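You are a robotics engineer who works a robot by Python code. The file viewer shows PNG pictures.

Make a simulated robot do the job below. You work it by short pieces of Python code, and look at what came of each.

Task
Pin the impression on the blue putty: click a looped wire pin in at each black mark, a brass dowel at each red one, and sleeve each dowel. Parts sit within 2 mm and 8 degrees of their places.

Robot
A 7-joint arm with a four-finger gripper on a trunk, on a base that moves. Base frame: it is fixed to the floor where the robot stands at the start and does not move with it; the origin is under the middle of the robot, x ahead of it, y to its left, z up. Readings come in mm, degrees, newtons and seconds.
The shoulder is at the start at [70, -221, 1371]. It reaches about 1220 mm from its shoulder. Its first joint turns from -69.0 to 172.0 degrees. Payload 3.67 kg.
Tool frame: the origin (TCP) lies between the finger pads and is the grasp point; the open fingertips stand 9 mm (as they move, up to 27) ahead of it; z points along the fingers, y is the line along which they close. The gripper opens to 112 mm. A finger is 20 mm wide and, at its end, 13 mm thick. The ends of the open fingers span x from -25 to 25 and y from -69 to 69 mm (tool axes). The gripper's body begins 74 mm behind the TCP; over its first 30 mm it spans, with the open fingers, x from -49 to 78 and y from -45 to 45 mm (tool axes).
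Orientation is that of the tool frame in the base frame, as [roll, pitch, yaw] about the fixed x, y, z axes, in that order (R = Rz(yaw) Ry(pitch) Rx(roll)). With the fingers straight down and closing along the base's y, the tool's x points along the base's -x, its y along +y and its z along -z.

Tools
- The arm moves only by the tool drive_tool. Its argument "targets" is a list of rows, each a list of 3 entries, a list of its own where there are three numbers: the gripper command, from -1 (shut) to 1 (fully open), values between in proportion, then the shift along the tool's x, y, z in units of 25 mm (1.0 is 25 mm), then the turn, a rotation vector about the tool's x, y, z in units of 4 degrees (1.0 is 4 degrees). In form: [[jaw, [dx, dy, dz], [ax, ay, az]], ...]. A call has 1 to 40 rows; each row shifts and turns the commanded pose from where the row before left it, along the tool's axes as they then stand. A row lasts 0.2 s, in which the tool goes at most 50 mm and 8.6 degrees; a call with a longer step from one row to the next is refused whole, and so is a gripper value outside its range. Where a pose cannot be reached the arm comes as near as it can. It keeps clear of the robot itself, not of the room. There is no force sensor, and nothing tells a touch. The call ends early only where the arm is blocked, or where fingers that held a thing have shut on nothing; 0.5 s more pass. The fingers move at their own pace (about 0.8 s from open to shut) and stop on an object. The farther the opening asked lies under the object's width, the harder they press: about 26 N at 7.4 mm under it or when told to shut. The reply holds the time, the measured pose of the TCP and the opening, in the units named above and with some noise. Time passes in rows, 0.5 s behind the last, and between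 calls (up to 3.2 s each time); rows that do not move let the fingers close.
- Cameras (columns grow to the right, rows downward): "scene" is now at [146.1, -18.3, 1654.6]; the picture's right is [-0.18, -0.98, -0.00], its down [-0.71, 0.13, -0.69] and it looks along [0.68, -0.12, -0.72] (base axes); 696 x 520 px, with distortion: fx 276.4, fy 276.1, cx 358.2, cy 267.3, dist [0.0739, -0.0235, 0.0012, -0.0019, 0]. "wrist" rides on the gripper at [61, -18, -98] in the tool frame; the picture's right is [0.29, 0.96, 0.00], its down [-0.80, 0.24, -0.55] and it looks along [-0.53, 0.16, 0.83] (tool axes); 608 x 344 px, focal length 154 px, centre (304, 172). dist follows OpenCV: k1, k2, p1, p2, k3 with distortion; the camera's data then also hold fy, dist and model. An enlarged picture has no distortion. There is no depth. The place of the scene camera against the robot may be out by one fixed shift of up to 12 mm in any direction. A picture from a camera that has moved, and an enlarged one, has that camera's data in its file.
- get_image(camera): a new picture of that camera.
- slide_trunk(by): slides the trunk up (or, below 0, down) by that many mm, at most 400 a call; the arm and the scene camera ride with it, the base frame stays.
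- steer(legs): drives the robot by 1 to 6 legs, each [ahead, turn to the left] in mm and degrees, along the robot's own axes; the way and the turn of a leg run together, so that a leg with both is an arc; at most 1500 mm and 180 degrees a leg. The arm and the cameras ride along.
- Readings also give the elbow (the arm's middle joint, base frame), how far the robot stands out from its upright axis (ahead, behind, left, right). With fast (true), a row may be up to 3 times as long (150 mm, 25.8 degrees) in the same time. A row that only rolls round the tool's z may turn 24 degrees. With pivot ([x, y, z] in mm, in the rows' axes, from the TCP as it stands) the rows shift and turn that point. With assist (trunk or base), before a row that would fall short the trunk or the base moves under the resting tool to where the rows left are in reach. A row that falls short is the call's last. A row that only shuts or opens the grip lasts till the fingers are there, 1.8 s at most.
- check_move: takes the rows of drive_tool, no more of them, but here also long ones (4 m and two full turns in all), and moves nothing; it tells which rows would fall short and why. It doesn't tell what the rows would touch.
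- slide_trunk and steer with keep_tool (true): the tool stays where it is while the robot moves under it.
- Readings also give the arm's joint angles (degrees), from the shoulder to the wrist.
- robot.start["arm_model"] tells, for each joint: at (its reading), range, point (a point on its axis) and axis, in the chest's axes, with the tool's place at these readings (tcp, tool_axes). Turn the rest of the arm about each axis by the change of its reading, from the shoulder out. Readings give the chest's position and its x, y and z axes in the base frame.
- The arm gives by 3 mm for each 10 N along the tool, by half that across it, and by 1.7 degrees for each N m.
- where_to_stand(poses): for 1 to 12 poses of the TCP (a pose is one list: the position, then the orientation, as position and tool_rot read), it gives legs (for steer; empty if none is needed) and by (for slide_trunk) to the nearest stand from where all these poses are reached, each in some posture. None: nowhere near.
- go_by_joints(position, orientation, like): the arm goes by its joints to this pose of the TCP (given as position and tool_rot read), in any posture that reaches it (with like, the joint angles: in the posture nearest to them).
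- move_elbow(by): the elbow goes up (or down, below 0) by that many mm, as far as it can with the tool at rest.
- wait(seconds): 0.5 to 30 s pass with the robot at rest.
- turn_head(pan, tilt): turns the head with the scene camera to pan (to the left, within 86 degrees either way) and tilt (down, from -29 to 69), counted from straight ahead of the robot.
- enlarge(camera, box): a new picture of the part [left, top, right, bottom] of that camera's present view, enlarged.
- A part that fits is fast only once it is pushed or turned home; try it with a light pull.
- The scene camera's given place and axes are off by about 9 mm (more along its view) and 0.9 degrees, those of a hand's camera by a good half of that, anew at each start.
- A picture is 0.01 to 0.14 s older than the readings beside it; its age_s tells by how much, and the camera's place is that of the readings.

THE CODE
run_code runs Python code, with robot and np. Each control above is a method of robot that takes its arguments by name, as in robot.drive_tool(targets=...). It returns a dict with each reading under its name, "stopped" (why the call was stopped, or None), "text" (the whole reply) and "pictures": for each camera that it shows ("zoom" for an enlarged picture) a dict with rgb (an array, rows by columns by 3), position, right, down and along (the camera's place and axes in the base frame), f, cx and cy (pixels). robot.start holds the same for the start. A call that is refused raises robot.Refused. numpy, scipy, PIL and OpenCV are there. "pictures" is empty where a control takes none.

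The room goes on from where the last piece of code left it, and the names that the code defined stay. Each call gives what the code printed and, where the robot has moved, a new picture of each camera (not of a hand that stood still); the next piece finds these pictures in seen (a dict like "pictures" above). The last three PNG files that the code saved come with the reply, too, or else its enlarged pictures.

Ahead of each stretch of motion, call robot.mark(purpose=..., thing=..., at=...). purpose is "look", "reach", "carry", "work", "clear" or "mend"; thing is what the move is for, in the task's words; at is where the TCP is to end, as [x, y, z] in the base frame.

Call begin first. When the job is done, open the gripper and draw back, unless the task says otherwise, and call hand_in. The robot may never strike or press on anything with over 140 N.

Request:
begin()

```text
The code runs in /workdir/runs/start0.
time_s: 0.0
position: [532.8, -759.7, 1097.3]
tool_rot: [-180.0, 0.1, -179.9]
opening: 112.2
joint angles: [135.3, 24.9, -45.1, 98.2, 28.0, -37.5, -70.9]
elbow: [409.4, -463.5, 1680.3]
trunk travel left (down, up): [-819.0, 21.0]
robot x, y, heading: [-1.5, -2.9, -0.1]
stands out: [592.0, 280.0, 300.0, 838.0]
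chest position: [0.8, -1.0, 1371.0]
chest axes: [[1.0, 0.0, -0.0003], [0.0, 1.0, 0.0007], [0.0003, -0.0007, 1.0]]
head pan, tilt: [-10.1, 46.4]
at 0 s; pictures: scene, wrist
```

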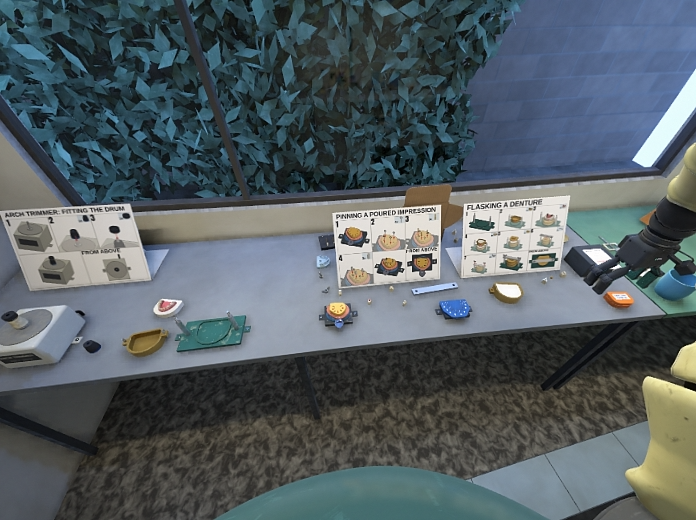

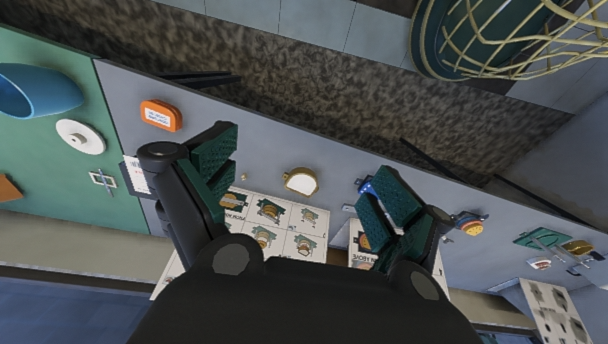

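```python
from PIL import Image
import json
def save(p,name,scale=1):
    im=Image.fromarray(p['rgb'])
    if scale!=1: im=im.resize((int(im.width*scale),int(im.height*scale)),Image.LANCZOS)
    im.save(name)
print(robot.start.keys())
print(robot.start['arm_model'])
for k,v in robot.start['pictures'].items():
    print(k,{a:b for a,b in v.items() if a!='rgb'})
z1=robot.enlarge(camera='scene',box=[325,198,450,292])['pictures']['zoom']
z2=robot.enlarge(camera='scene',box=[305,245,425,335])['pictures']['zoom']
z3=robot.enlarge(camera='scene',box=[380,255,500,345])['pictures']['zoom']
print({a:b for a,b in z1.items() if a!='rgb'},z1['rgb'].shape)
```

```text
dict_keys(['stopped', 'text', 'time_s', 'position', 'tool_rot', 'opening', 'joint angles', 'elbow', 'trunk travel left (down, up)', 'robot x, y, heading', 'stands out', 'chest position', 'chest axes', 'head pan, tilt', 'pictures', 'arm_model'])
{'at': [135.3, 24.93, -45.06, 98.16, 28.04, -37.5, -70.93], 'range': [[-66.0, 170.0], [-23.0, 147.0], [-147.0, 147.0], [2.0, 144.0], [-164.0, 164.0], [-115.0, 115.0], [-172.0, 172.0]], 'point': [[69.7, -135.1, 0.2], [69.7, -220.5, 0.2], [169.1, -286.2, 100.9], [411.9, -462.9, 309.8], [467.1, -570.0, 207.7], [532.0, -758.0, -51.1], [532.0, -758.0, -106.1]], 'axis': [[0.0, -1.0, 0.0007], [0.711, -0.0005, -0.7032], [0.6376, -0.4211, 0.6451], [0.7127, 0.6403, -0.2864], [0.1989, -0.576, -0.7928], [-0.9453, -0.3263, -0.0001], [0.0004, -0.0008, -1.0]], 'slides': [False, False, False, False, False, False, False], 'tcp': [532.1, -758.2, -272.6], 'tool_axes': [[-1.0, 0.0005, -0.0004], [0.0005, 1.0, -0.0008], [0.0004, -0.0008, -1.0]]}
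scene {'position': array([ 146.1,  -18.3, 1654.6]), 'right': array([-1.761e-01, -9.844e-01, -7.000e-04]), 'down': array([-0.7134,  0.1281, -0.6889]), 'along': array([ 0.6783, -0.1208, -0.7248]), 'f': 276.4, 'cx': 358.2, 'cy': 267.3, 'fy': 276.1, 'dist': array([ 0.0739, -0.0235,  0.0012, -0.0019,  0.    ]), 'model': 'radial', 'age_s': 0.039}
wrist {'position': array([ 473.4, -779.3, 1194. ]), 'right': array([-2.868e-01,  9.580e-01, -8.000e-04]), 'down': array([0.7975, 0.2392, 0.554 ]), 'along': array([ 0.5309,  0.1582, -0.8326]), 'f': 153.5, 'cx': 304.0, 'cy': 172.0, 'age_s': 0.055}
{'position': array([ 146.1,  -18.3, 1654.6]), 'right': array([-1.761e-01, -9.844e-01, -7.000e-04]), 'down': array([-0.7134,  0.1281, -0.6889]), 'along': array([ 0.6783, -0.1208, -0.7248]), 'f': 1523.4, 'cx': 187.5, 'cy': 380.9, 'age_s': 0.039} (517, 696, 3)
at 0 s; pictures: 002_zoom.png, 003_zoom.png, 004_zoom.png
```

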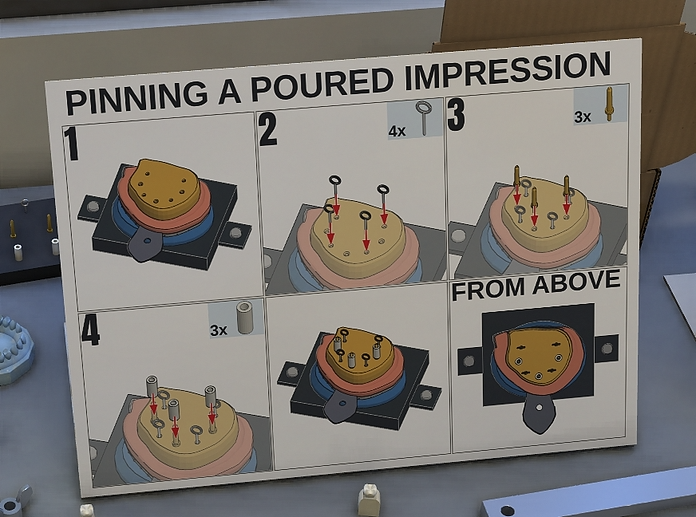

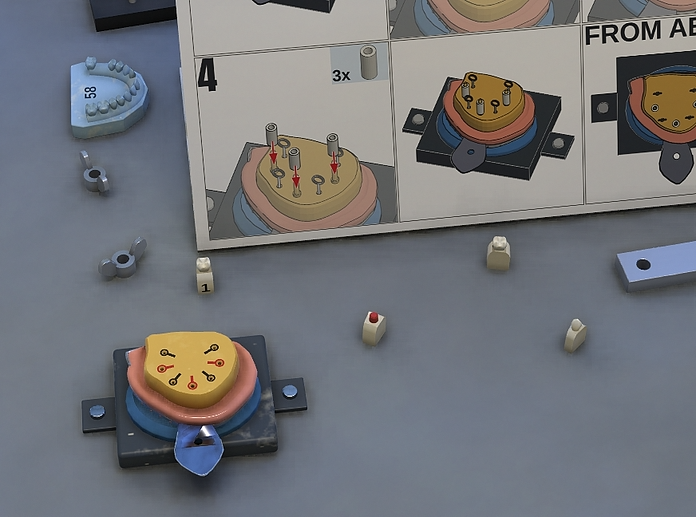

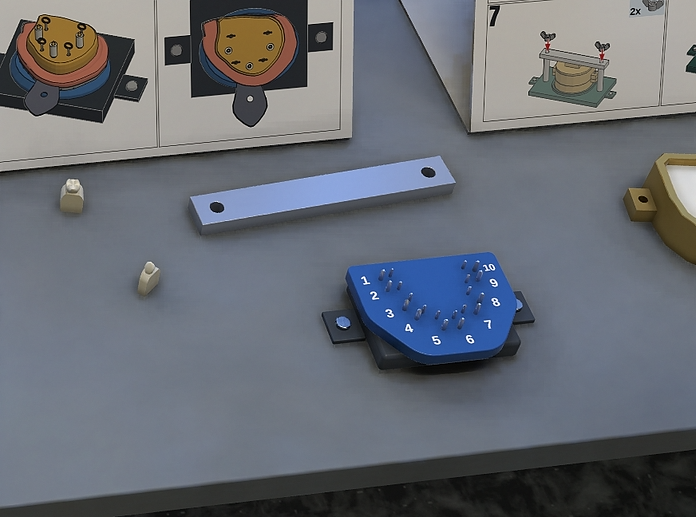

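```python
z4=robot.enlarge(camera='scene',box=[305,220,365,265])['pictures']['zoom']
z5=robot.enlarge(camera='scene',box=[310,292,368,336])['pictures']['zoom']
z6=robot.enlarge(camera='scene',box=[380,243,444,291])['pictures']['zoom']
```

```text
at 0 s; pictures: 005_zoom.png, 006_zoom.png, 007_zoom.png
```

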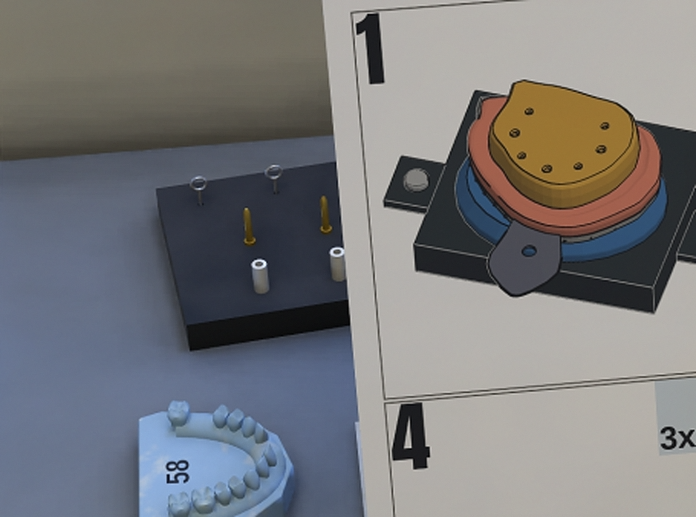

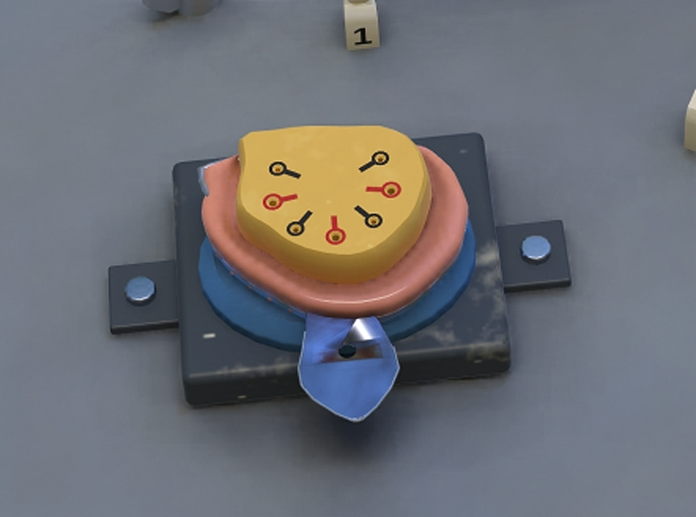

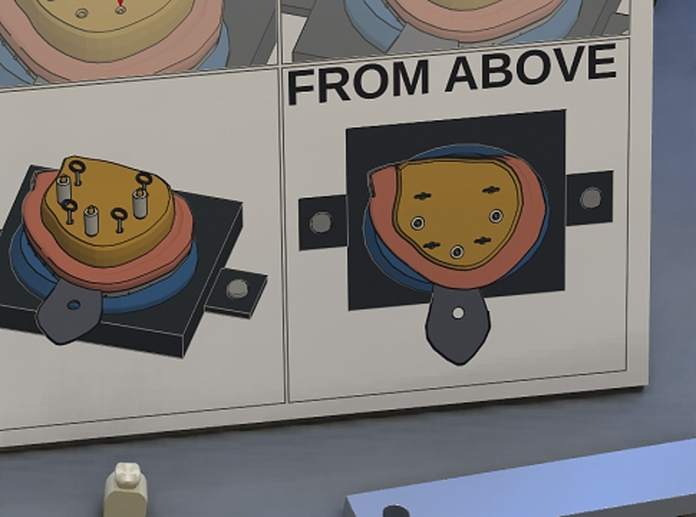

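```python
import cv2
from scipy.spatial.transform import Rotation as Rot
def ray(p,u,v):
    if 'dist' in p:
        K=np.array([[p['f'],0,p['cx']],[0,p['fy'],p['cy']],[0,0,1]])
        x,y=cv2.undistortPoints(np.array([[[u,v]]],float),K,np.array(p['dist']))[0,0]
    else:
        x=(u-p['cx'])/p['f'];y=(v-p['cy'])/p['f']
    d=x*np.array(p['right'])+y*np.array(p['down'])+np.array(p['along'])
    return np.array(p['position'],float),d/np.linalg.norm(d)
def onz(p,u,v,z):
    o,d=ray(p,u,v);return o+d*(z-o[2])/d[2]
def tri(rays):
    A=np.zeros((3,3));b=np.zeros(3)
    for o,d in rays:
        M=np.eye(3)-np.outer(d,d);A+=M;b+=M@o
    X=np.linalg.solve(A,b)
    return X,[np.linalg.norm(np.cross(X-o,d)) for o,d in rays]
def proj(p,X):
    q=np.array(X,float)-p['position']
    x,y,z=q@p['right'],q@p['down'],q@p['along']
    x/=z;y/=z
    if 'dist' in p:
        k1,k2,p1,p2,k3=p['dist'];r2=x*x+y*y
        xd=x*(1+k1*r2+k2*r2*r2)+2*p1*x*y+p2*(r2+2*x*x)
        yd=y*(1+k1*r2+k2*r2*r2)+p1*(r2+2*y*y)+2*p2*x*y
        return np.array([p['cx']+p['f']*xd,p['cy']+p['fy']*yd])
    return np.array([p['cx']+p['f']*x,p['cy']+p['f']*y])
np.set_printoptions(precision=2,suppress=True,linewidth=150)
w1=robot.enlarge(camera='wrist',box=[420,190,520,260])['pictures']['zoom']
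w2=robot.enlarge(camera='wrist',box=[250,160,400,270])['pictures']['zoom']
z7=robot.enlarge(camera='scene',box=[390,170,590,320])['pictures']['zoom']
print(w1['rgb'].shape,w2['rgb'].shape)
```

```text
(344, 608, 3) (344, 608, 3)
at 0 s; pictures: 008_zoom.png, 009_zoom.png, 010_zoom.png
```

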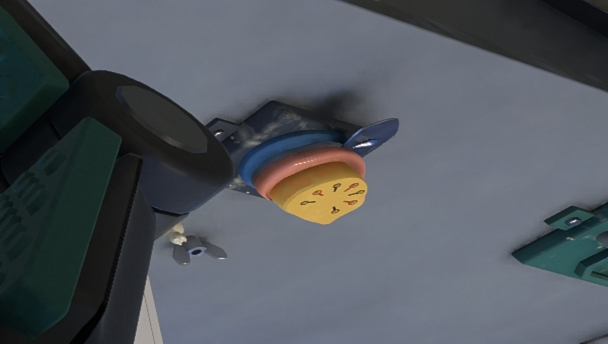

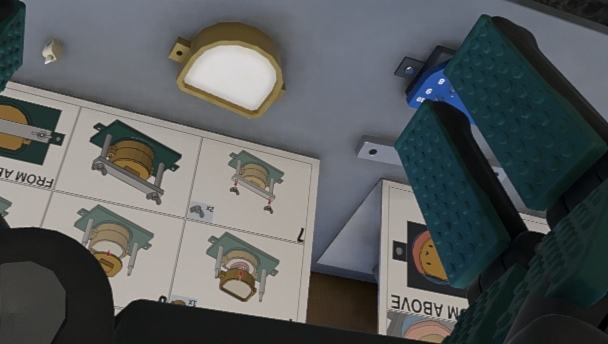

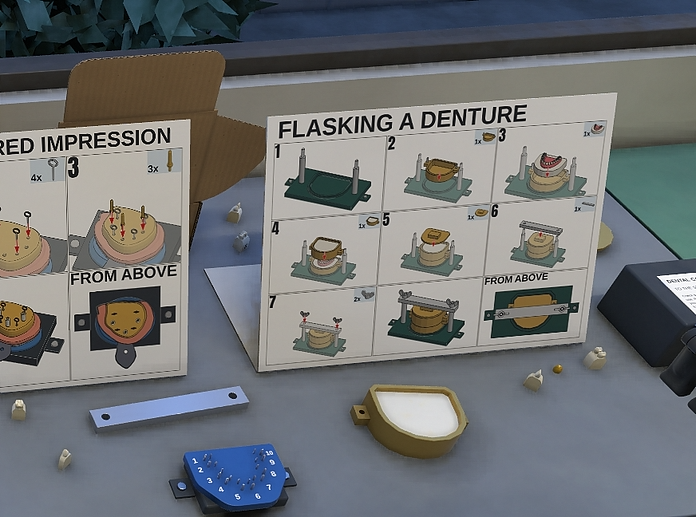

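```python
print(tri([ray(z5,380,158),ray(w1,304,203)]))
print(tri([ray(z5,278,169),ray(w1,334,211)]))
print(tri([ray(z5,335,236),ray(w1,355,185)]))
print('handle tip',tri([ray(z5,355,421),ray(w1,398,119)]))
print('card corner',tri([ray(z3,352,136),ray(w2,382,180)]))
print('card2 corner',tri([ray(z3,471,132),ray(w2,320,159)]))
print('bar hole',tri([ray(z3,429,172),ray(w2,373,152)]))
w3=robot.enlarge(camera='wrist',box=[120,100,280,260])['pictures']['zoom']
w4=robot.enlarge(camera='wrist',box=[330,150,470,290])['pictures']['zoom']
```

```text
(array([753.48, -64.21, 840.41]), [np.float64(16.7046621290919), np.float64(16.704662129092227)])
(array([755.41, -32.8 , 839.61]), [np.float64(16.628623671606263), np.float64(16.628623671606352)])
(array([726.83, -46.59, 840.55]), [np.float64(16.315056716740635), np.float64(16.3150567167407)])
handle tip (array([674.49, -44.1 , 822.09]), [np.float64(16.936001856390185), np.float64(16.936001856390195)])
card corner (array([ 844.32, -485.55,  804.25]), [np.float64(18.859607062969378), np.float64(18.859607062969598)])
card2 corner (array([ 830.75, -569.81,  806.21]), [np.float64(18.429174130238174), np.float64(18.429174130237936)])
bar hole (array([ 797.76, -521.28,  811.38]), [np.float64(18.932148527342097), np.float64(18.932148527342008)])
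at 0 s; pictures: 011_zoom.png, 012_zoom.png
```

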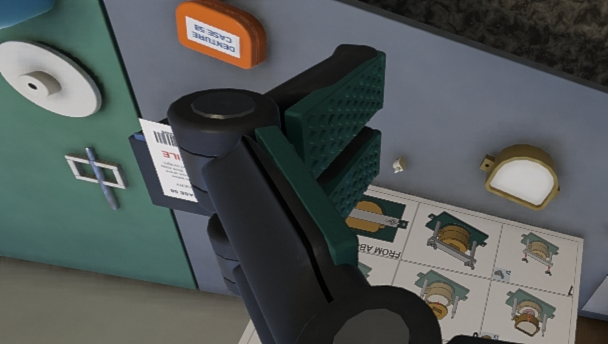

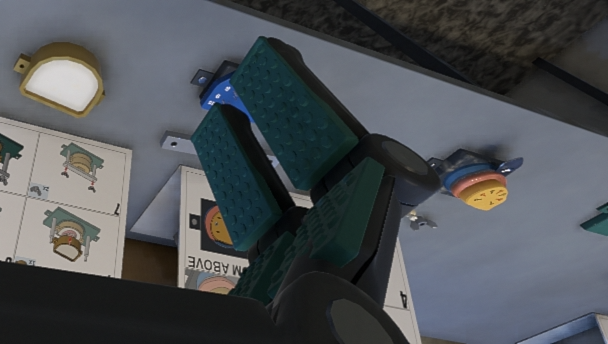

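```python
S0=robot.start['pictures']['scene'];W0=robot.start['pictures']['wrist']
for n,p,u,v,z in [('rack fl bottom',z4,191,350,800),('rack fl top',z4,184,323,815),('rack bl top',z4,156,189,815),('pin1',z4,200,205,815),('pin2',z4,276,193,815),('dow1',z4,250,242,815),('dow2',z4,326,230,815),('sl1',z4,262,289,815),('sl2',z4,338,277,815),
  ('card bl',z1,82,497,800),('card br',z1,637,444,800),('edge',S0,340,352,800),('edge',S0,100,381,800),('edge',S0,600,322,800),('back edge',z4,150,150,800),('box bottom',z7,195,245,800),('card2 support',z7,204,269,800),('card2 bl',z7,258,372,800),('imp base fl',z5,187,406,800),('imp base fr',z5,509,373,800),('card support',z4,357,423,800)]:
    print(n,onz(p,u,v,z))
for z in (950,975,1000,1025):
    print(z,onz(z1,46,81,z),onz(z1,641,38,z),onz(z7,72,60,z),onz(z7,224,52,z))
g=robot.enlarge(camera='scene',box=[575,215,695,305])['pictures']['zoom']
c1=robot.enlarge(camera='scene',box=[368,205,444,256])['pictures']['zoom']
c2=robot.enlarge(camera='scene',box=[335,246,407,290])['pictures']['zoom']
```

```text
rack fl bottom [1079.02  -15.44  800.  ]
rack fl top [1078.58  -14.13  815.  ]
rack bl top [1161.44   -9.7   815.  ]
pin1 [1148.24  -26.49  815.  ]
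pin2 [1150.27  -57.64  815.  ]
dow1 [1121.91  -44.22  815.  ]
dow2 [1123.81  -75.06  815.  ]
sl1 [1092.98  -46.12  815.  ]
sl2 [1094.74  -76.48  815.  ]
card bl [845.53 -65.43 800.  ]
card br [ 822.93 -478.7   800.  ]
edge [578.47 -34.48 800.  ]
edge [624.64 671.04 800.  ]
edge [ 539.86 -943.08  800.  ]
back edge [1205.41   -9.05  800.  ]
box bottom [1041.57 -576.51  800.  ]
card2 support [ 994.14 -569.91  800.  ]
card2 bl [ 812.12 -562.96  800.  ]
imp base fl [682.15   4.37 800.  ]
imp base fr [676.38 -92.69 800.  ]
card support [1026.51  -74.84  800.  ]
950 [1144.9   -83.58  950.  ] [1118.36 -565.57  950.  ] [1284.96 -458.9   950.  ] [1267.59 -676.    950.  ]
975 [1109.46  -81.27  975.  ] [1083.87 -546.15  975.  ] [1244.55 -443.27  975.  ] [1227.79 -652.67  975.  ]
1000 [1074.02  -78.95 1000.  ] [1049.37 -526.73 1000.  ] [1204.14 -427.64 1000.  ] [1188.   -629.33 1000.  ]
1025 [1038.59  -76.63 1025.  ] [1014.87 -507.31 1025.  ] [1163.73 -412.   1025.  ] [1148.21 -606.   1025.  ]
at 0 s; pictures: 013_zoom.png, 014_zoom.png, 015_zoom.png
```

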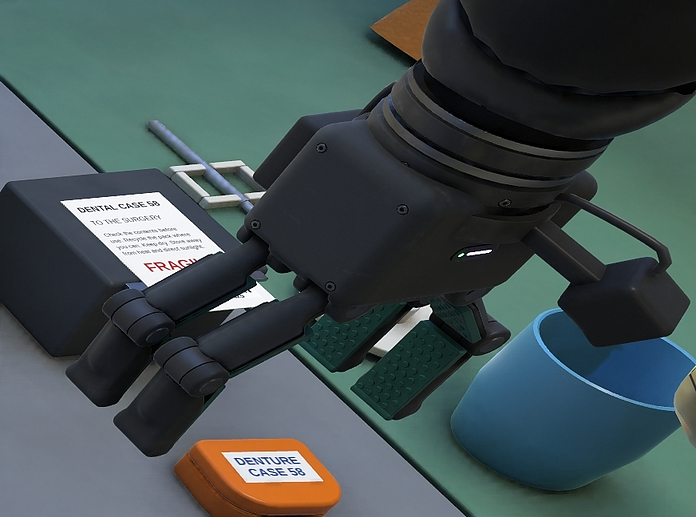

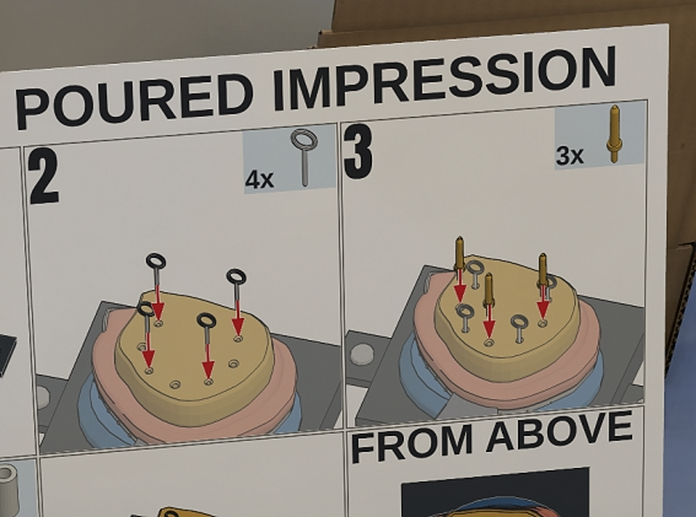

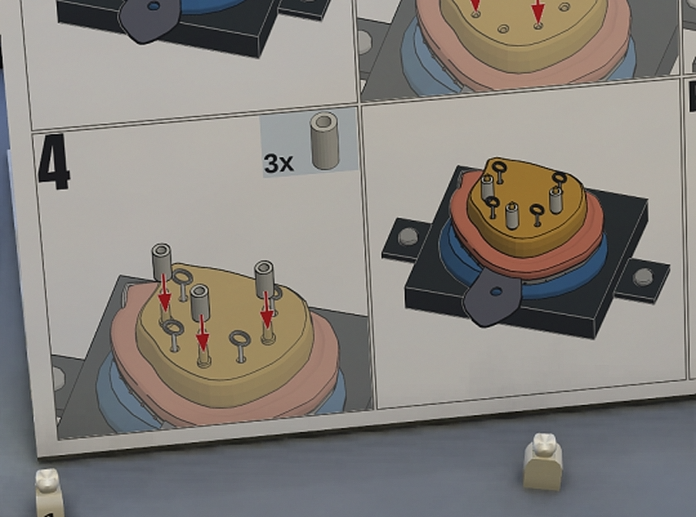

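```python
r=robot.enlarge(camera='wrist',box=[170,115,271,172]);print(r.keys(),r['text'])
fL=r['pictures']['zoom']
fR=robot.enlarge(camera='wrist',box=[335,158,436,215])['pictures']['zoom']
def Rm(rpy): return Rot.from_euler('xyz',rpy,degrees=True).as_matrix()
R0=Rm(robot.start['tool_rot']);P0=np.array(robot.start['position'])
print('cam in tool',R0.T@(W0['position']-P0),R0.T@W0['right'],R0.T@W0['down'],R0.T@W0['along'])
for nm,p,s in (('fL',fL,-1),('fR',fR,1)):
    print(p['f'],p['cx'],p['cy'])
    im=cv2.resize(p['rgb'],None,fx=2,fy=2,interpolation=cv2.INTER_CUBIC)
    im=(255*(im/255.)**0.7).astype(np.uint8)
    for x in (25,5,-5,-25):
        u=proj(p,P0+R0@np.array([x,s*56,9]));print(nm,x,u)
        cv2.circle(im,(int(u[0]*2),int(u[1]*2)),4,(255,0,0),1)
    Image.fromarray(im).save(nm+'.png')
```

```text
dict_keys(['stopped', 'text', '6.02 times; it has an f, cx and cy of its own', 'pictures']) 6.02 times; it has an f, cx and cy of its own
cam in tool [ 59.27 -19.5  -96.8 ] [0.29 0.96 0.  ] [-0.8   0.24 -0.55] [-0.53  0.16  0.83]
923.9 806.7 343.6
fL 25 [395.93 -21.69]
fL 5 [387.69 145.87]
fL -5 [384.13 218.22]
fL -25 [377.9  344.83]
923.9 -186.6 84.7
fR 25 [302.84 -18.  ]
fR 5 [221.68 105.05]
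fR -5 [185.91 159.29]
fR -25 [122.23 255.84]
at 0 s; pictures: fL.png, fR.png
```

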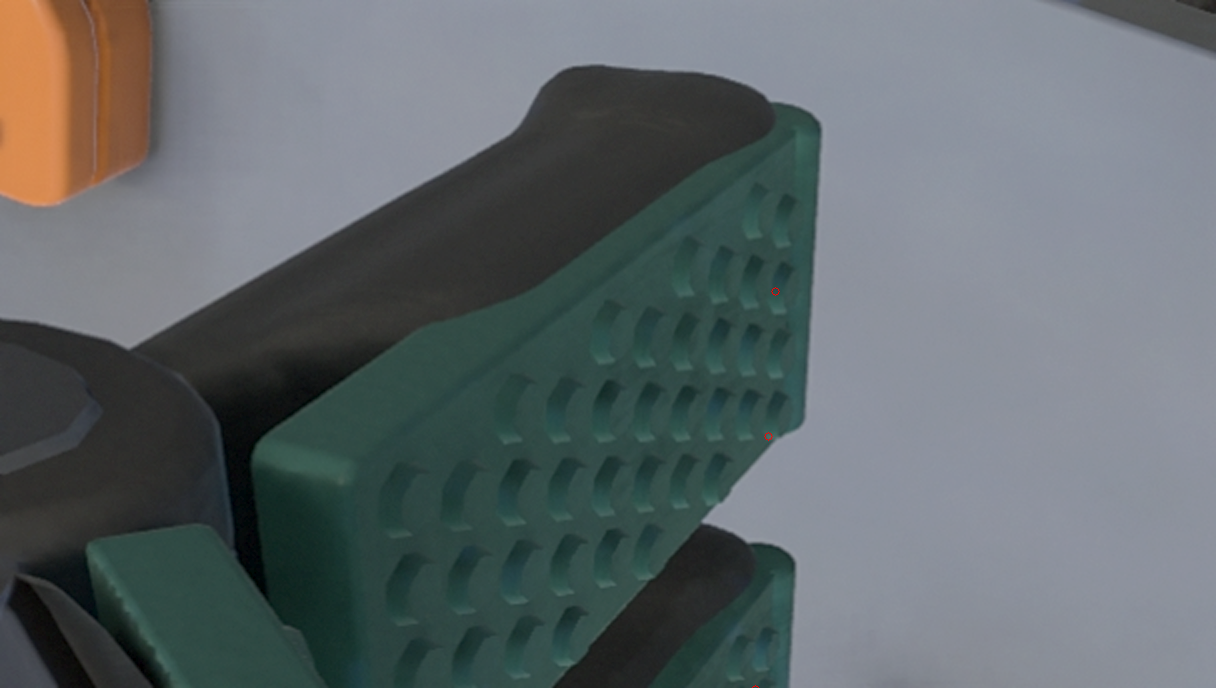

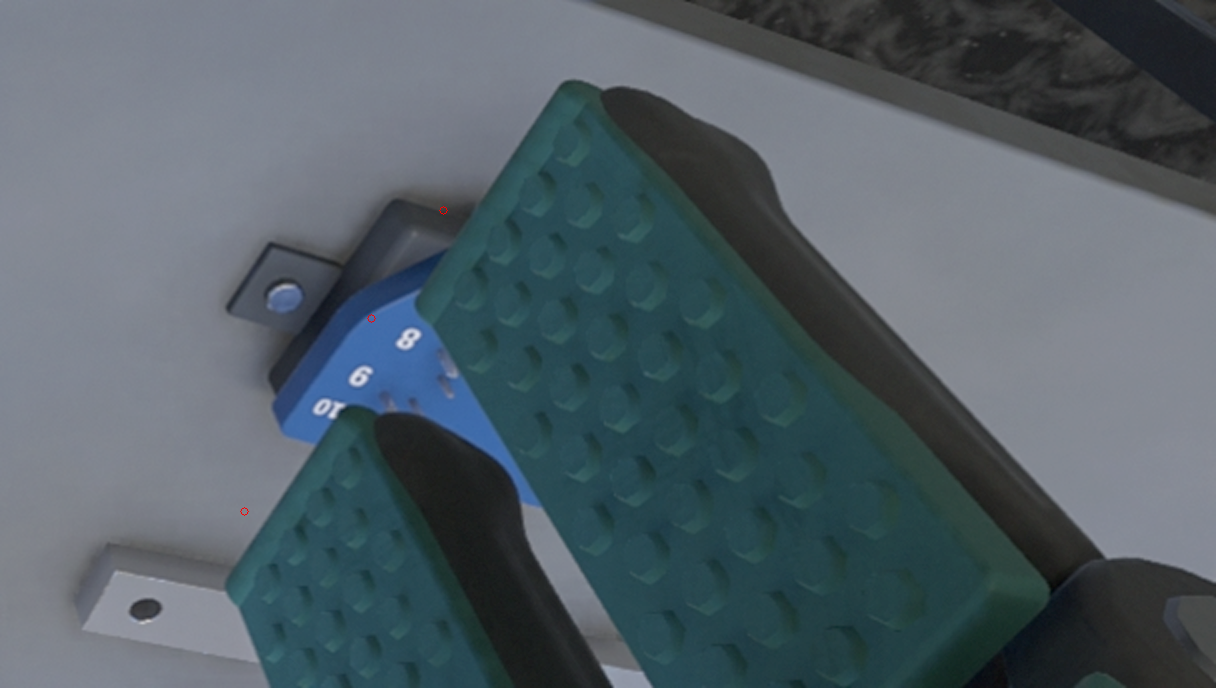

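```python
from scipy.optimize import least_squares
def ortho(M):
    U,_,V=np.linalg.svd(M);return U@V
def camR(p): return ortho(np.c_[p['right'],p['down'],p['along']])
Rc0=R0.T@camR(W0);print(np.round(Rc0,4).tolist())
def nrm(p,u,v): return np.array([(u-p['cx'])/p['f'],(v-p['cy'])/p['f']])
fobs=[((25,-56,9),nrm(fL,815/2,118/2)),((5,-56,9),nrm(fL,803/2,428/2)),((-5,-56,9),nrm(fL,793/2,556/2)),
      ((25,56,9),nrm(fR,566/2,80/2)),((5,56,9),nrm(fR,415/2,303/2)),((-5,56,9),nrm(fR,345/2,408/2)),((-25,56,9),nrm(fR,226/2,586/2))]
def res(x):
    Rc=Rot.from_rotvec(x[3:]).as_matrix()@Rc0;o=[]
    for X,n in fobs:
        q=Rc.T@(np.array(X)-x[:3]);o+=list((q[:2]/q[2]-n)*924/3)
    return np.r_[o,x[3:]/0.008]
s=least_squares(res,[61,-18,-98,0,0,0]);print(s.x[:3],np.degrees(s.x[3:]),s.fun*3)
AM=robot.start['arm_model']
def fk(q):
    T=np.eye(4);pts=[]
    for i in range(7):
        a=np.array(AM['axis'][i]);p=np.array(AM['point'][i])
        pts.append((T@np.r_[p,1])[:3])
        Ri=Rot.from_rotvec(a/np.linalg.norm(a)*np.radians(q[i]-AM['at'][i])).as_matrix()
        Ti=np.eye(4);Ti[:3,:3]=Ri;Ti[:3,3]=p-Ri@p;T=T@Ti
    return (T@np.r_[AM['tcp'],1])[:3],T[:3,:3]@ortho(np.array(AM['tool_axes']).T),np.array(pts)
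def Rz(a): return Rot.from_euler('z',a,degrees=True).as_matrix()
def lean(az,th):
    # hand body leans toward azimuth az by th; +x corner lowest
    h=np.array([np.cos(np.radians(az)),np.sin(np.radians(az)),0]);t=np.radians(th);Z=np.array([0,0,1.])
    x=h*np.cos(t)-Z*np.sin(t);z=-h*np.sin(t)-Z*np.cos(t)
    return np.c_[x,np.cross(z,x),z]
def ik(P,R,stand,q0):
    B=Rz(stand[2]);o=np.array([stand[0],stand[1],stand[3]])
    Pc=B.T@(P-o);Rc=B.T@R;rg=np.array(AM['range'])
    def f(q):
        p,r,_=fk(q);return np.r_[p-Pc,300*Rot.from_matrix(r@Rc.T).as_rotvec(),0.02*(q-q0)]
    s=least_squares(f,np.clip(q0,rg[:,0]+1,rg[:,1]-1),bounds=(rg[:,0],rg[:,1]))
    pts=fk(s.x)[2]@B.T+o
    return s.x,np.linalg.norm(s.fun[:6]),pts[3],pts[5]
CORN=np.array([25,0,27.])
for stand in [(250,0,0,1371),(185,41,25,1371),(185,41,25,1280)]:
    print(stand);q=np.array(AM['at'])
    for nm,X,az in [('imp',(740,-47,850),87),('rackL',(1155,-25,825),94),('rackR',(1160,-120,825),94),('slv',(1095,-107,825),94),('imp',(740,-47,850),87),('impB',(740,-47,850),177)]:
        R=lean(az,35);q,e,el,wr=ik(np.array(X)-R@CORN,R,stand,q);print(nm,q.round(),round(e,1),el.round(),wr.round())
```

```text
[[0.2851, -0.7988, -0.5297], [0.9585, 0.2378, 0.1573], [0.0003, -0.5526, 0.8335]]
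[ 67.74 -21.49 -96.25] [-0.08 -0.14  0.22] [ 1.3  -0.24 -1.06 -1.35  0.32  1.44  0.39 -1.62 -0.79  1.44  0.29 -0.39 -0.77  1.09 -0.53 -0.91  1.41]
(250, 0, 0, 1371)
imp [115. -23.  21. 115. 115.  43.   9.] 0.0 [ 763.   -5. 1542.] [ 746.   75. 1068.]
rackL [ 91. -13.  20.  48. 120.  69. -43.] 0.0 [ 824.  -92. 1347.] [1147.   97. 1043.]
rackR [ 94.  -7.  18.  55. 118.  64. -44.] 0.0 [ 836. -149. 1374.] [1152.    2. 1043.]
slv [ 99.  -8.  17.  69. 116.  59. -34.] 0.0 [ 832. -141. 1421.] [1087.   15. 1043.]
imp [114. -21.  22. 115. 113.  45.  10.] 0.0 [ 772.  -22. 1539.] [ 746.   75. 1068.]
impB [111. -18.  17. 134.  26.  60.   2.] 0.0 [ 789.  -48. 1518.] [ 618.  -41. 1068.]
(185, 41, 25, 1371)
imp [114.  -9.  -4. 123. 118.  24.   8.] 0.0 [ 746.  150. 1543.] [ 746.   75. 1068.]
rackL [ 98.  12.   4.  61. 129.  57. -43.] 0.0 [ 848.  -13. 1405.] [1147.   97. 1043.]
rackR [100.  18.   1.  65. 126.  52. -45.] 0.0 [ 857.  -65. 1417.] [1152.    2. 1043.]
slv [104.  15.  -1.  77. 124.  46. -37.] 0.0 [ 848.  -43. 1457.] [1087.   15. 1043.]
imp [113. -16.  -9. 123. 131.  18.  -4.] 0.0 [ 715.  196. 1533.] [ 746.   75. 1068.]
impB [108.   8.  -2. 139.  13.  65.  10.] 0.0 [ 826.   15. 1499.] [ 618.  -41. 1068.]
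(185, 41, 25, 1280)
imp [125.  -7.  -2. 129. 122.  28.   0.] 0.0 [ 719.  112. 1547.] [ 746.   75. 1068.]
rackL [107.  12.   3.  68. 130.  58. -45.] 0.0 [ 838.  -20. 1394.] [1147.   97. 1043.]
rackR [109.  18.  -1.  72. 127.  54. -47.] 0.0 [ 844.  -72. 1406.] [1152.    2. 1043.]
slv [113.  15.  -3.  83. 125.  49. -39.] 0.0 [ 830.  -53. 1445.] [1087.   15. 1043.]
imp [125. -11.  -5. 129. 129.  25.  -6.] 0.0 [ 699.  145. 1542.] [ 746.   75. 1068.]
impB [121.  14.   0. 144.  19.  59.  -1.] 19.5 [ 804.  -56. 1509.] [ 635.  -33. 1059.]
at 0 s; pictures: none, as the robot has not moved
```

```python
from scipy.spatial.transform import Slerp
from scipy.ndimage import gaussian_filter1d
CT=s.x[:3].copy() if False else np.array([67.74,-21.49,-96.25])
CR=Rot.from_rotvec(np.radians([-0.08,-0.14,0.22])).as_matrix()@Rc0
st={'P':np.array([532.8,-759.2,1097.8]),'R':R0.copy(),'jaw':1.0}
def jaw(mm): return float(np.clip(mm/56.-1,-1,1))
def plan(wps,v=36,w=6.5,blend=25,j=None,jat=(0,1),minrows=1):
    # wps: list of (P,R) of TCP; smooth corner-cut polyline, eased in and out
    Ps=[st['P']]+[np.array(a[0],float) for a in wps];Rs=[st['R']]+[a[1] for a in wps]
    L=[0]
    for i in range(1,len(Ps)):
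        ang=np.degrees(Rot.from_matrix(Rs[i-1].T@Rs[i]).magnitude())
        L.append(L[-1]+max(np.linalg.norm(Ps[i]-Ps[i-1]),ang*v/w,1e-3))
    L=np.array(L);N=2000;ss=np.linspace(0,L[-1],N)
    Cs=[P+R@CORN for P,R in zip(Ps,Rs)]
    pp=np.c_[[np.interp(ss,L,[c[k] for c in Cs]) for k in range(3)]].T
    if len(wps)>1 and blend>0:
        sg=blend/2/L[-1]*N;m=min(int(4*sg)+1,N-1)
        ext=np.r_[2*pp[0]-pp[m:0:-1],pp,2*pp[-1]-pp[-2:-m-2:-1]]
        pp=gaussian_filter1d(ext,sg,axis=0,mode='nearest')[m:m+N]
    sl=Slerp(L,Rot.from_matrix(Rs))
    n=max(minrows,1)
    while True:
        k=np.arange(n);wt=np.minimum(1,np.minimum(k+0.6,n-k-0.4)/2.6)
        if (wt/wt.sum()).max()*L[-1]<=v: break
        n+=1
    sv=np.minimum(np.cumsum(wt)/wt.sum()*L[-1],L[-1])
    rows=[];P,R=st['P'],st['R'];path=[]
    for i,sx in enumerate(sv):
        Rn=sl(sx).as_matrix();Pn=np.array([np.interp(sx,ss,pp[:,k]) for k in range(3)])-Rn@CORN
        if i==n-1: Pn,Rn=Ps[-1],Rs[-1]
        jj=st['jaw'] if (j is None or (i+1)/n<=jat[0]) else j
        rows.append([float(jj),(R.T@(Pn-P)/25).tolist(),(np.degrees(Rot.from_matrix(R.T@Rn).as_rotvec())/4).tolist()])
        P,R=Pn,Rn;path.append(P+R@CORN)
    return rows,P,R,np.array(path)
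LOG=[]
def report(r):
    Pm=np.array(r['position']);Rr=Rm(r['tool_rot'])
    LOG.append(dict(P=st['P'].copy(),R=st['R'].copy(),Pm=Pm,Rm=Rr,op=r['opening'],q=r['joint angles'],r=r))
    print('#',len(LOG)-1,'t',r['time_s'],'stopped',r['stopped'],'pos',Pm,'err',Pm-st['P'],'rot err',np.degrees(Rot.from_matrix(Rr@st['R'].T).as_rotvec()),'open',r['opening'],'q',r['joint angles'],'elbow',r['elbow'],'chest',r['chest position'])
def go(wps,**k):
    rows,P,R,_=plan(wps,**k)
    r=robot.drive_tool(targets=rows)
    st.update(P=P,R=R,jaw=rows[-1][0]);report(r)
    if r['stopped']: print(r['text'])
    return r
TH=35
Rpre=lean(90-15,TH);Ppre=Rz(-15)@np.array([720-212.6,10-28,0])+[0,0,940]-Rpre@CORN
rows,_,_,path=plan([(Ppre,Rpre)],v=45,j=jaw(16));print(len(rows),Ppre)
print(robot.check_move(targets=rows)['text'])
for i in range(2):
    r=robot.get_image(camera='wrist');print(r['text'],r['pictures']['wrist']['position'])
```

```text
20 [ 484.16 -153.53  976.46]
every row is in reach
taken [ 473.4 -779.3 1194. ]
taken [ 473.4 -779.3 1194. ]
at 0 s; pictures: scene, wrist
```

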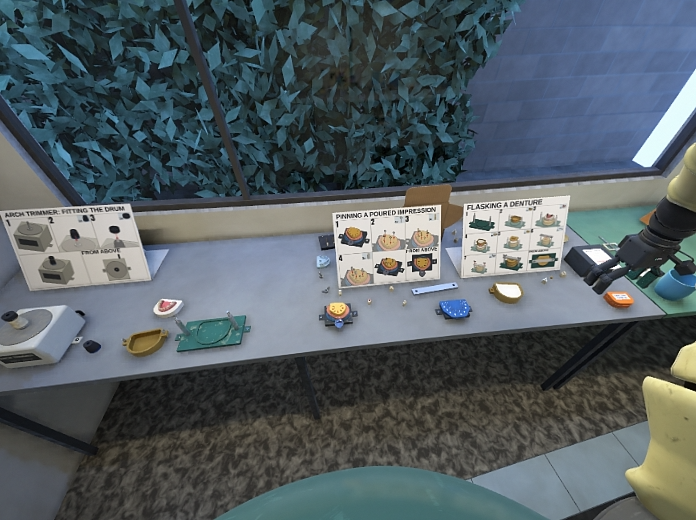

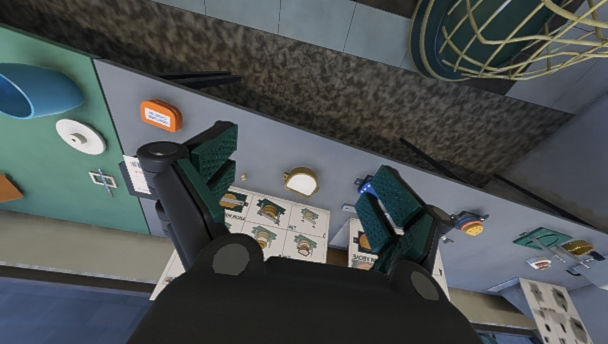

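```python
robot.mark(purpose='reach',thing='looped wire pin',at=Ppre.tolist())
r=go([(Ppre,Rpre)],v=45,j=jaw(16))
print(r['text'])
```

```text
# 0 t 4.6 stopped None pos [ 483.8 -152.5  974.4] err [-0.36  1.03 -2.06] rot err [-0.24 -0.11  0.32] open 16.5 q [124.0, -9.4, 19.2, 124.5, 116.5, 44.4, 9.0] elbow [512.6, -124.4, 1628.0] chest [1.0, -0.0, 1370.7]
time_s: 4.6
position: [483.8, -152.5, 974.4]
tool_rot: [179.8, 35.2, 75.2]
opening: 16.5
joint angles: [124.0, -9.4, 19.2, 124.5, 116.5, 44.4, 9.0]
elbow: [512.6, -124.4, 1628.0]
joints allow a turn about the tool's z of: [50.0, -190.0]
trunk travel left (down, up): [-819.0, 21.0]
robot x, y, heading: [-1.5, -2.9, -0.1]
stands out: [607.0, 280.0, 300.0, 300.0]
chest position: [1.0, -0.0, 1370.7]
chest axes: [[1.0, 0.0001, -0.0003], [-0.0001, 1.0, 0.0002], [0.0003, -0.0002, 1.0]]
head pan, tilt: [-10.1, 46.4]
at 5 s; pictures: scene, wrist
```

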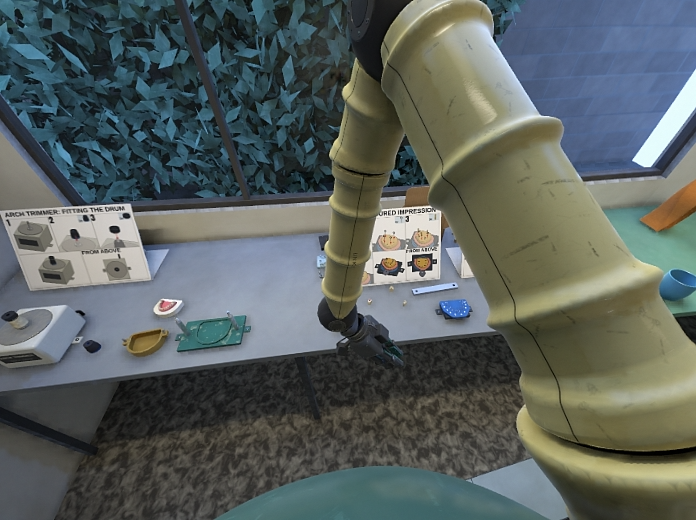

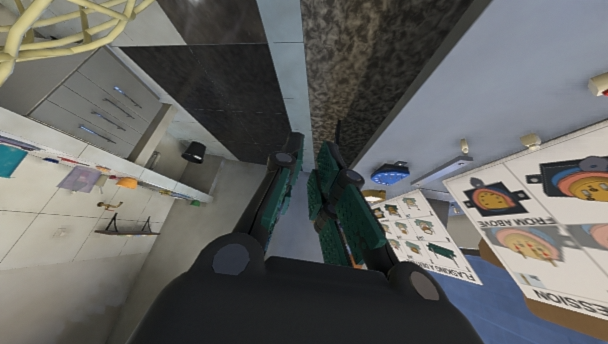

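```python
SC={};WR={}
SC[0]=seen['scene'];WR[0]=seen['wrist']
g0=robot.enlarge(camera='scene',box=[310,300,426,387])['pictures']['zoom']
robot.mark(purpose='reach',thing='looped wire pin',at=(np.array([720,10,940])-lean(90,TH)@CORN).tolist())
r=robot.steer(legs=[[215,15]])
print(r['text'])
st['P']=np.array(r['position']);st['R']=Rm(r['tool_rot']);report(r)
```

```text
time_s: 6.4
position: [715.3, -0.0, 974.9]
tool_rot: [180.0, 35.1, 89.7]
opening: 16.5
joint angles: [123.9, -9.4, 19.2, 124.5, 116.4, 44.4, 9.0]
elbow: [737.2, 33.5, 1626.1]
trunk travel left (down, up): [-819.0, 21.0]
robot x, y, heading: [210.3, 26.8, 14.6]
stands out: [605.0, 280.0, 300.0, 300.0]
chest position: [208.8, 26.6, 1371.5]
chest axes: [[0.9679, 0.2513, 0.0012], [-0.2513, 0.9679, 0.0005], [-0.001, -0.0008, 1.0]]
head pan, tilt: [-10.1, 46.4]
# 1 t 6.4 stopped None pos [715.3  -0.  974.9] err [0. 0. 0.] rot err [0. 0. 0.] open 16.5 q [123.9, -9.4, 19.2, 124.5, 116.4, 44.4, 9.0] elbow [737.2, 33.5, 1626.1] chest [208.8, 26.6, 1371.5]
at 6 s; pictures: scene, wrist, 024_zoom.png
```

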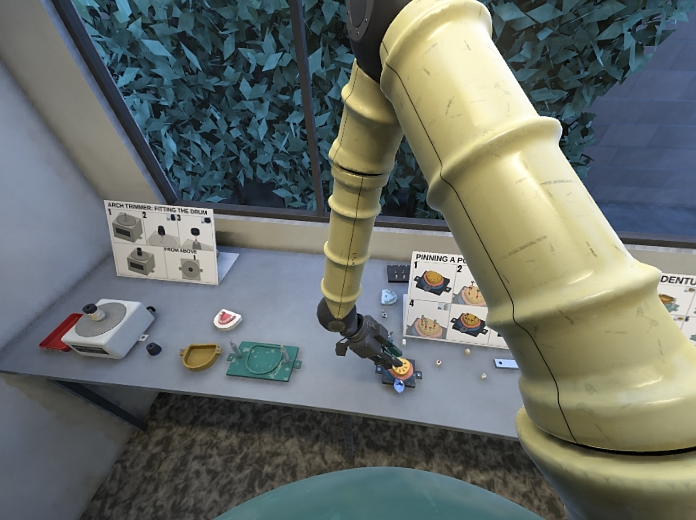

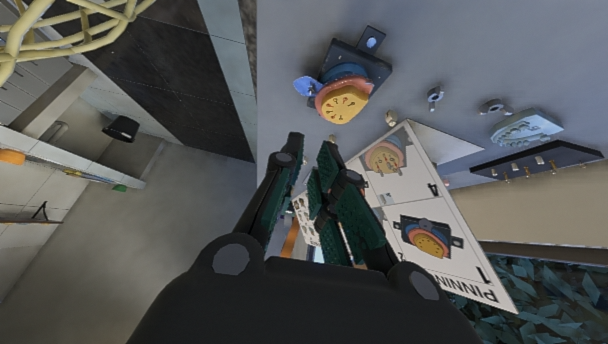

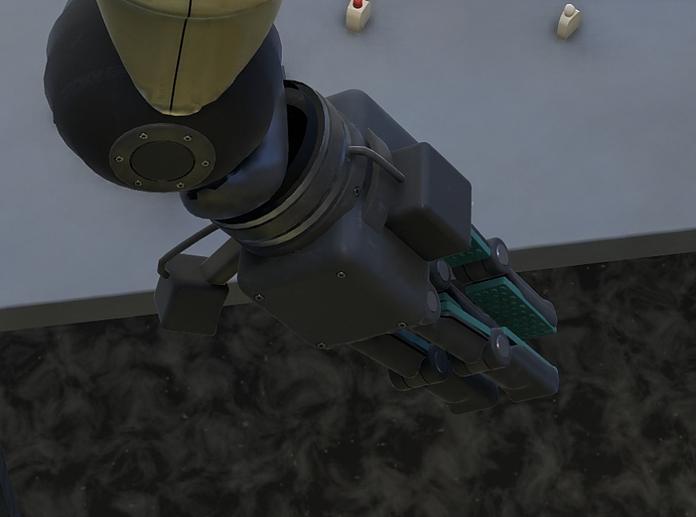

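```python
def zw(u,v,k=6):
    w,h=608/k,344/k
    l=int(round(min(max(u-w/2,0),608-w)));t=int(round(min(max(v-h/2,0),344-h)))
    return robot.enlarge(camera='wrist',box=[l,t,min(608,int(round(l+w))),min(344,int(round(t+h)))])['pictures']['zoom']
def zs(u,v,k=6):
    w,h=696/k,520/k
    return robot.enlarge(camera='scene',box=[int(round(a)) for a in (u-w/2,v-h/2,u+w/2,v+h/2)])['pictures']['zoom']
def mosaic(box,k=6):
    # stitched 6x wrist picture over a box of the wrist view
    l,t,r_,b=box;F=153.5*k;Wd,H=int((r_-l)*k),int((b-t)*k)
    cx,cy=(304-l)*k,(172-t)*k
    acc=np.zeros((H,Wd,3));wt=np.zeros((H,Wd,1))
    nx=max(1,int(np.ceil((r_-l-100)/92))+1);ny=max(1,int(np.ceil((b-t-56)/50))+1)
    for u in (np.linspace(l+50,r_-50,nx) if nx>1 else [(l+r_)/2]):
        for v in (np.linspace(t+28,b-28,ny) if ny>1 else [(t+b)/2]):
            p=zw(u,v);a=F/p['f']
            M=np.array([[a,0,cx-a*p['cx']],[0,a,cy-a*p['cy']]])
            m=cv2.warpAffine(np.ones(p['rgb'].shape[:2],np.float32),M,(Wd,H))>0.99
            acc+=cv2.warpAffine(p['rgb'],M,(Wd,H),flags=cv2.INTER_CUBIC,borderMode=cv2.BORDER_REPLICATE)*m[...,None];wt+=m[...,None]
    q=dict(p);q.update(rgb=(acc/np.maximum(wt,1)).astype(np.uint8),f=F,cx=cx,cy=cy);return q
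def crop(p,box,k=2):
    l,t,r_,b=box;M=np.array([[k,0,-l*k],[0,k,-t*k]],float)
    q=dict(p);q.update(rgb=cv2.warpAffine(p['rgb'],M,(int((r_-l)*k),int((b-t)*k)),flags=cv2.INTER_CUBIC),f=p['f']*k,cx=(p['cx']-l)*k,cy=(p['cy']-t)*k);return q
def show(p,name,gam=0.8,pts=None):
    im=np.ascontiguousarray((255*(p['rgb']/255.)**gam).astype(np.uint8))
    for u in (pts if pts is not None else []):
        cv2.drawMarker(im,(int(round(u[0])),int(round(u[1]))),(0,255,0),cv2.MARKER_CROSS,9,1)
    Image.fromarray(im).save(name+'.png')
SC[1]=seen['scene'];WR[1]=seen['wrist']
a1=mosaic([270,15,410,175]);b1=mosaic([460,100,608,195]);s1=zs(398,280,9);s1b=zs(398,372,9)
show(a1,'a1');show(b1,'b1');show(s1,'s1')
```

```text
at 6 s; pictures: a1.png, b1.png, s1.png
```

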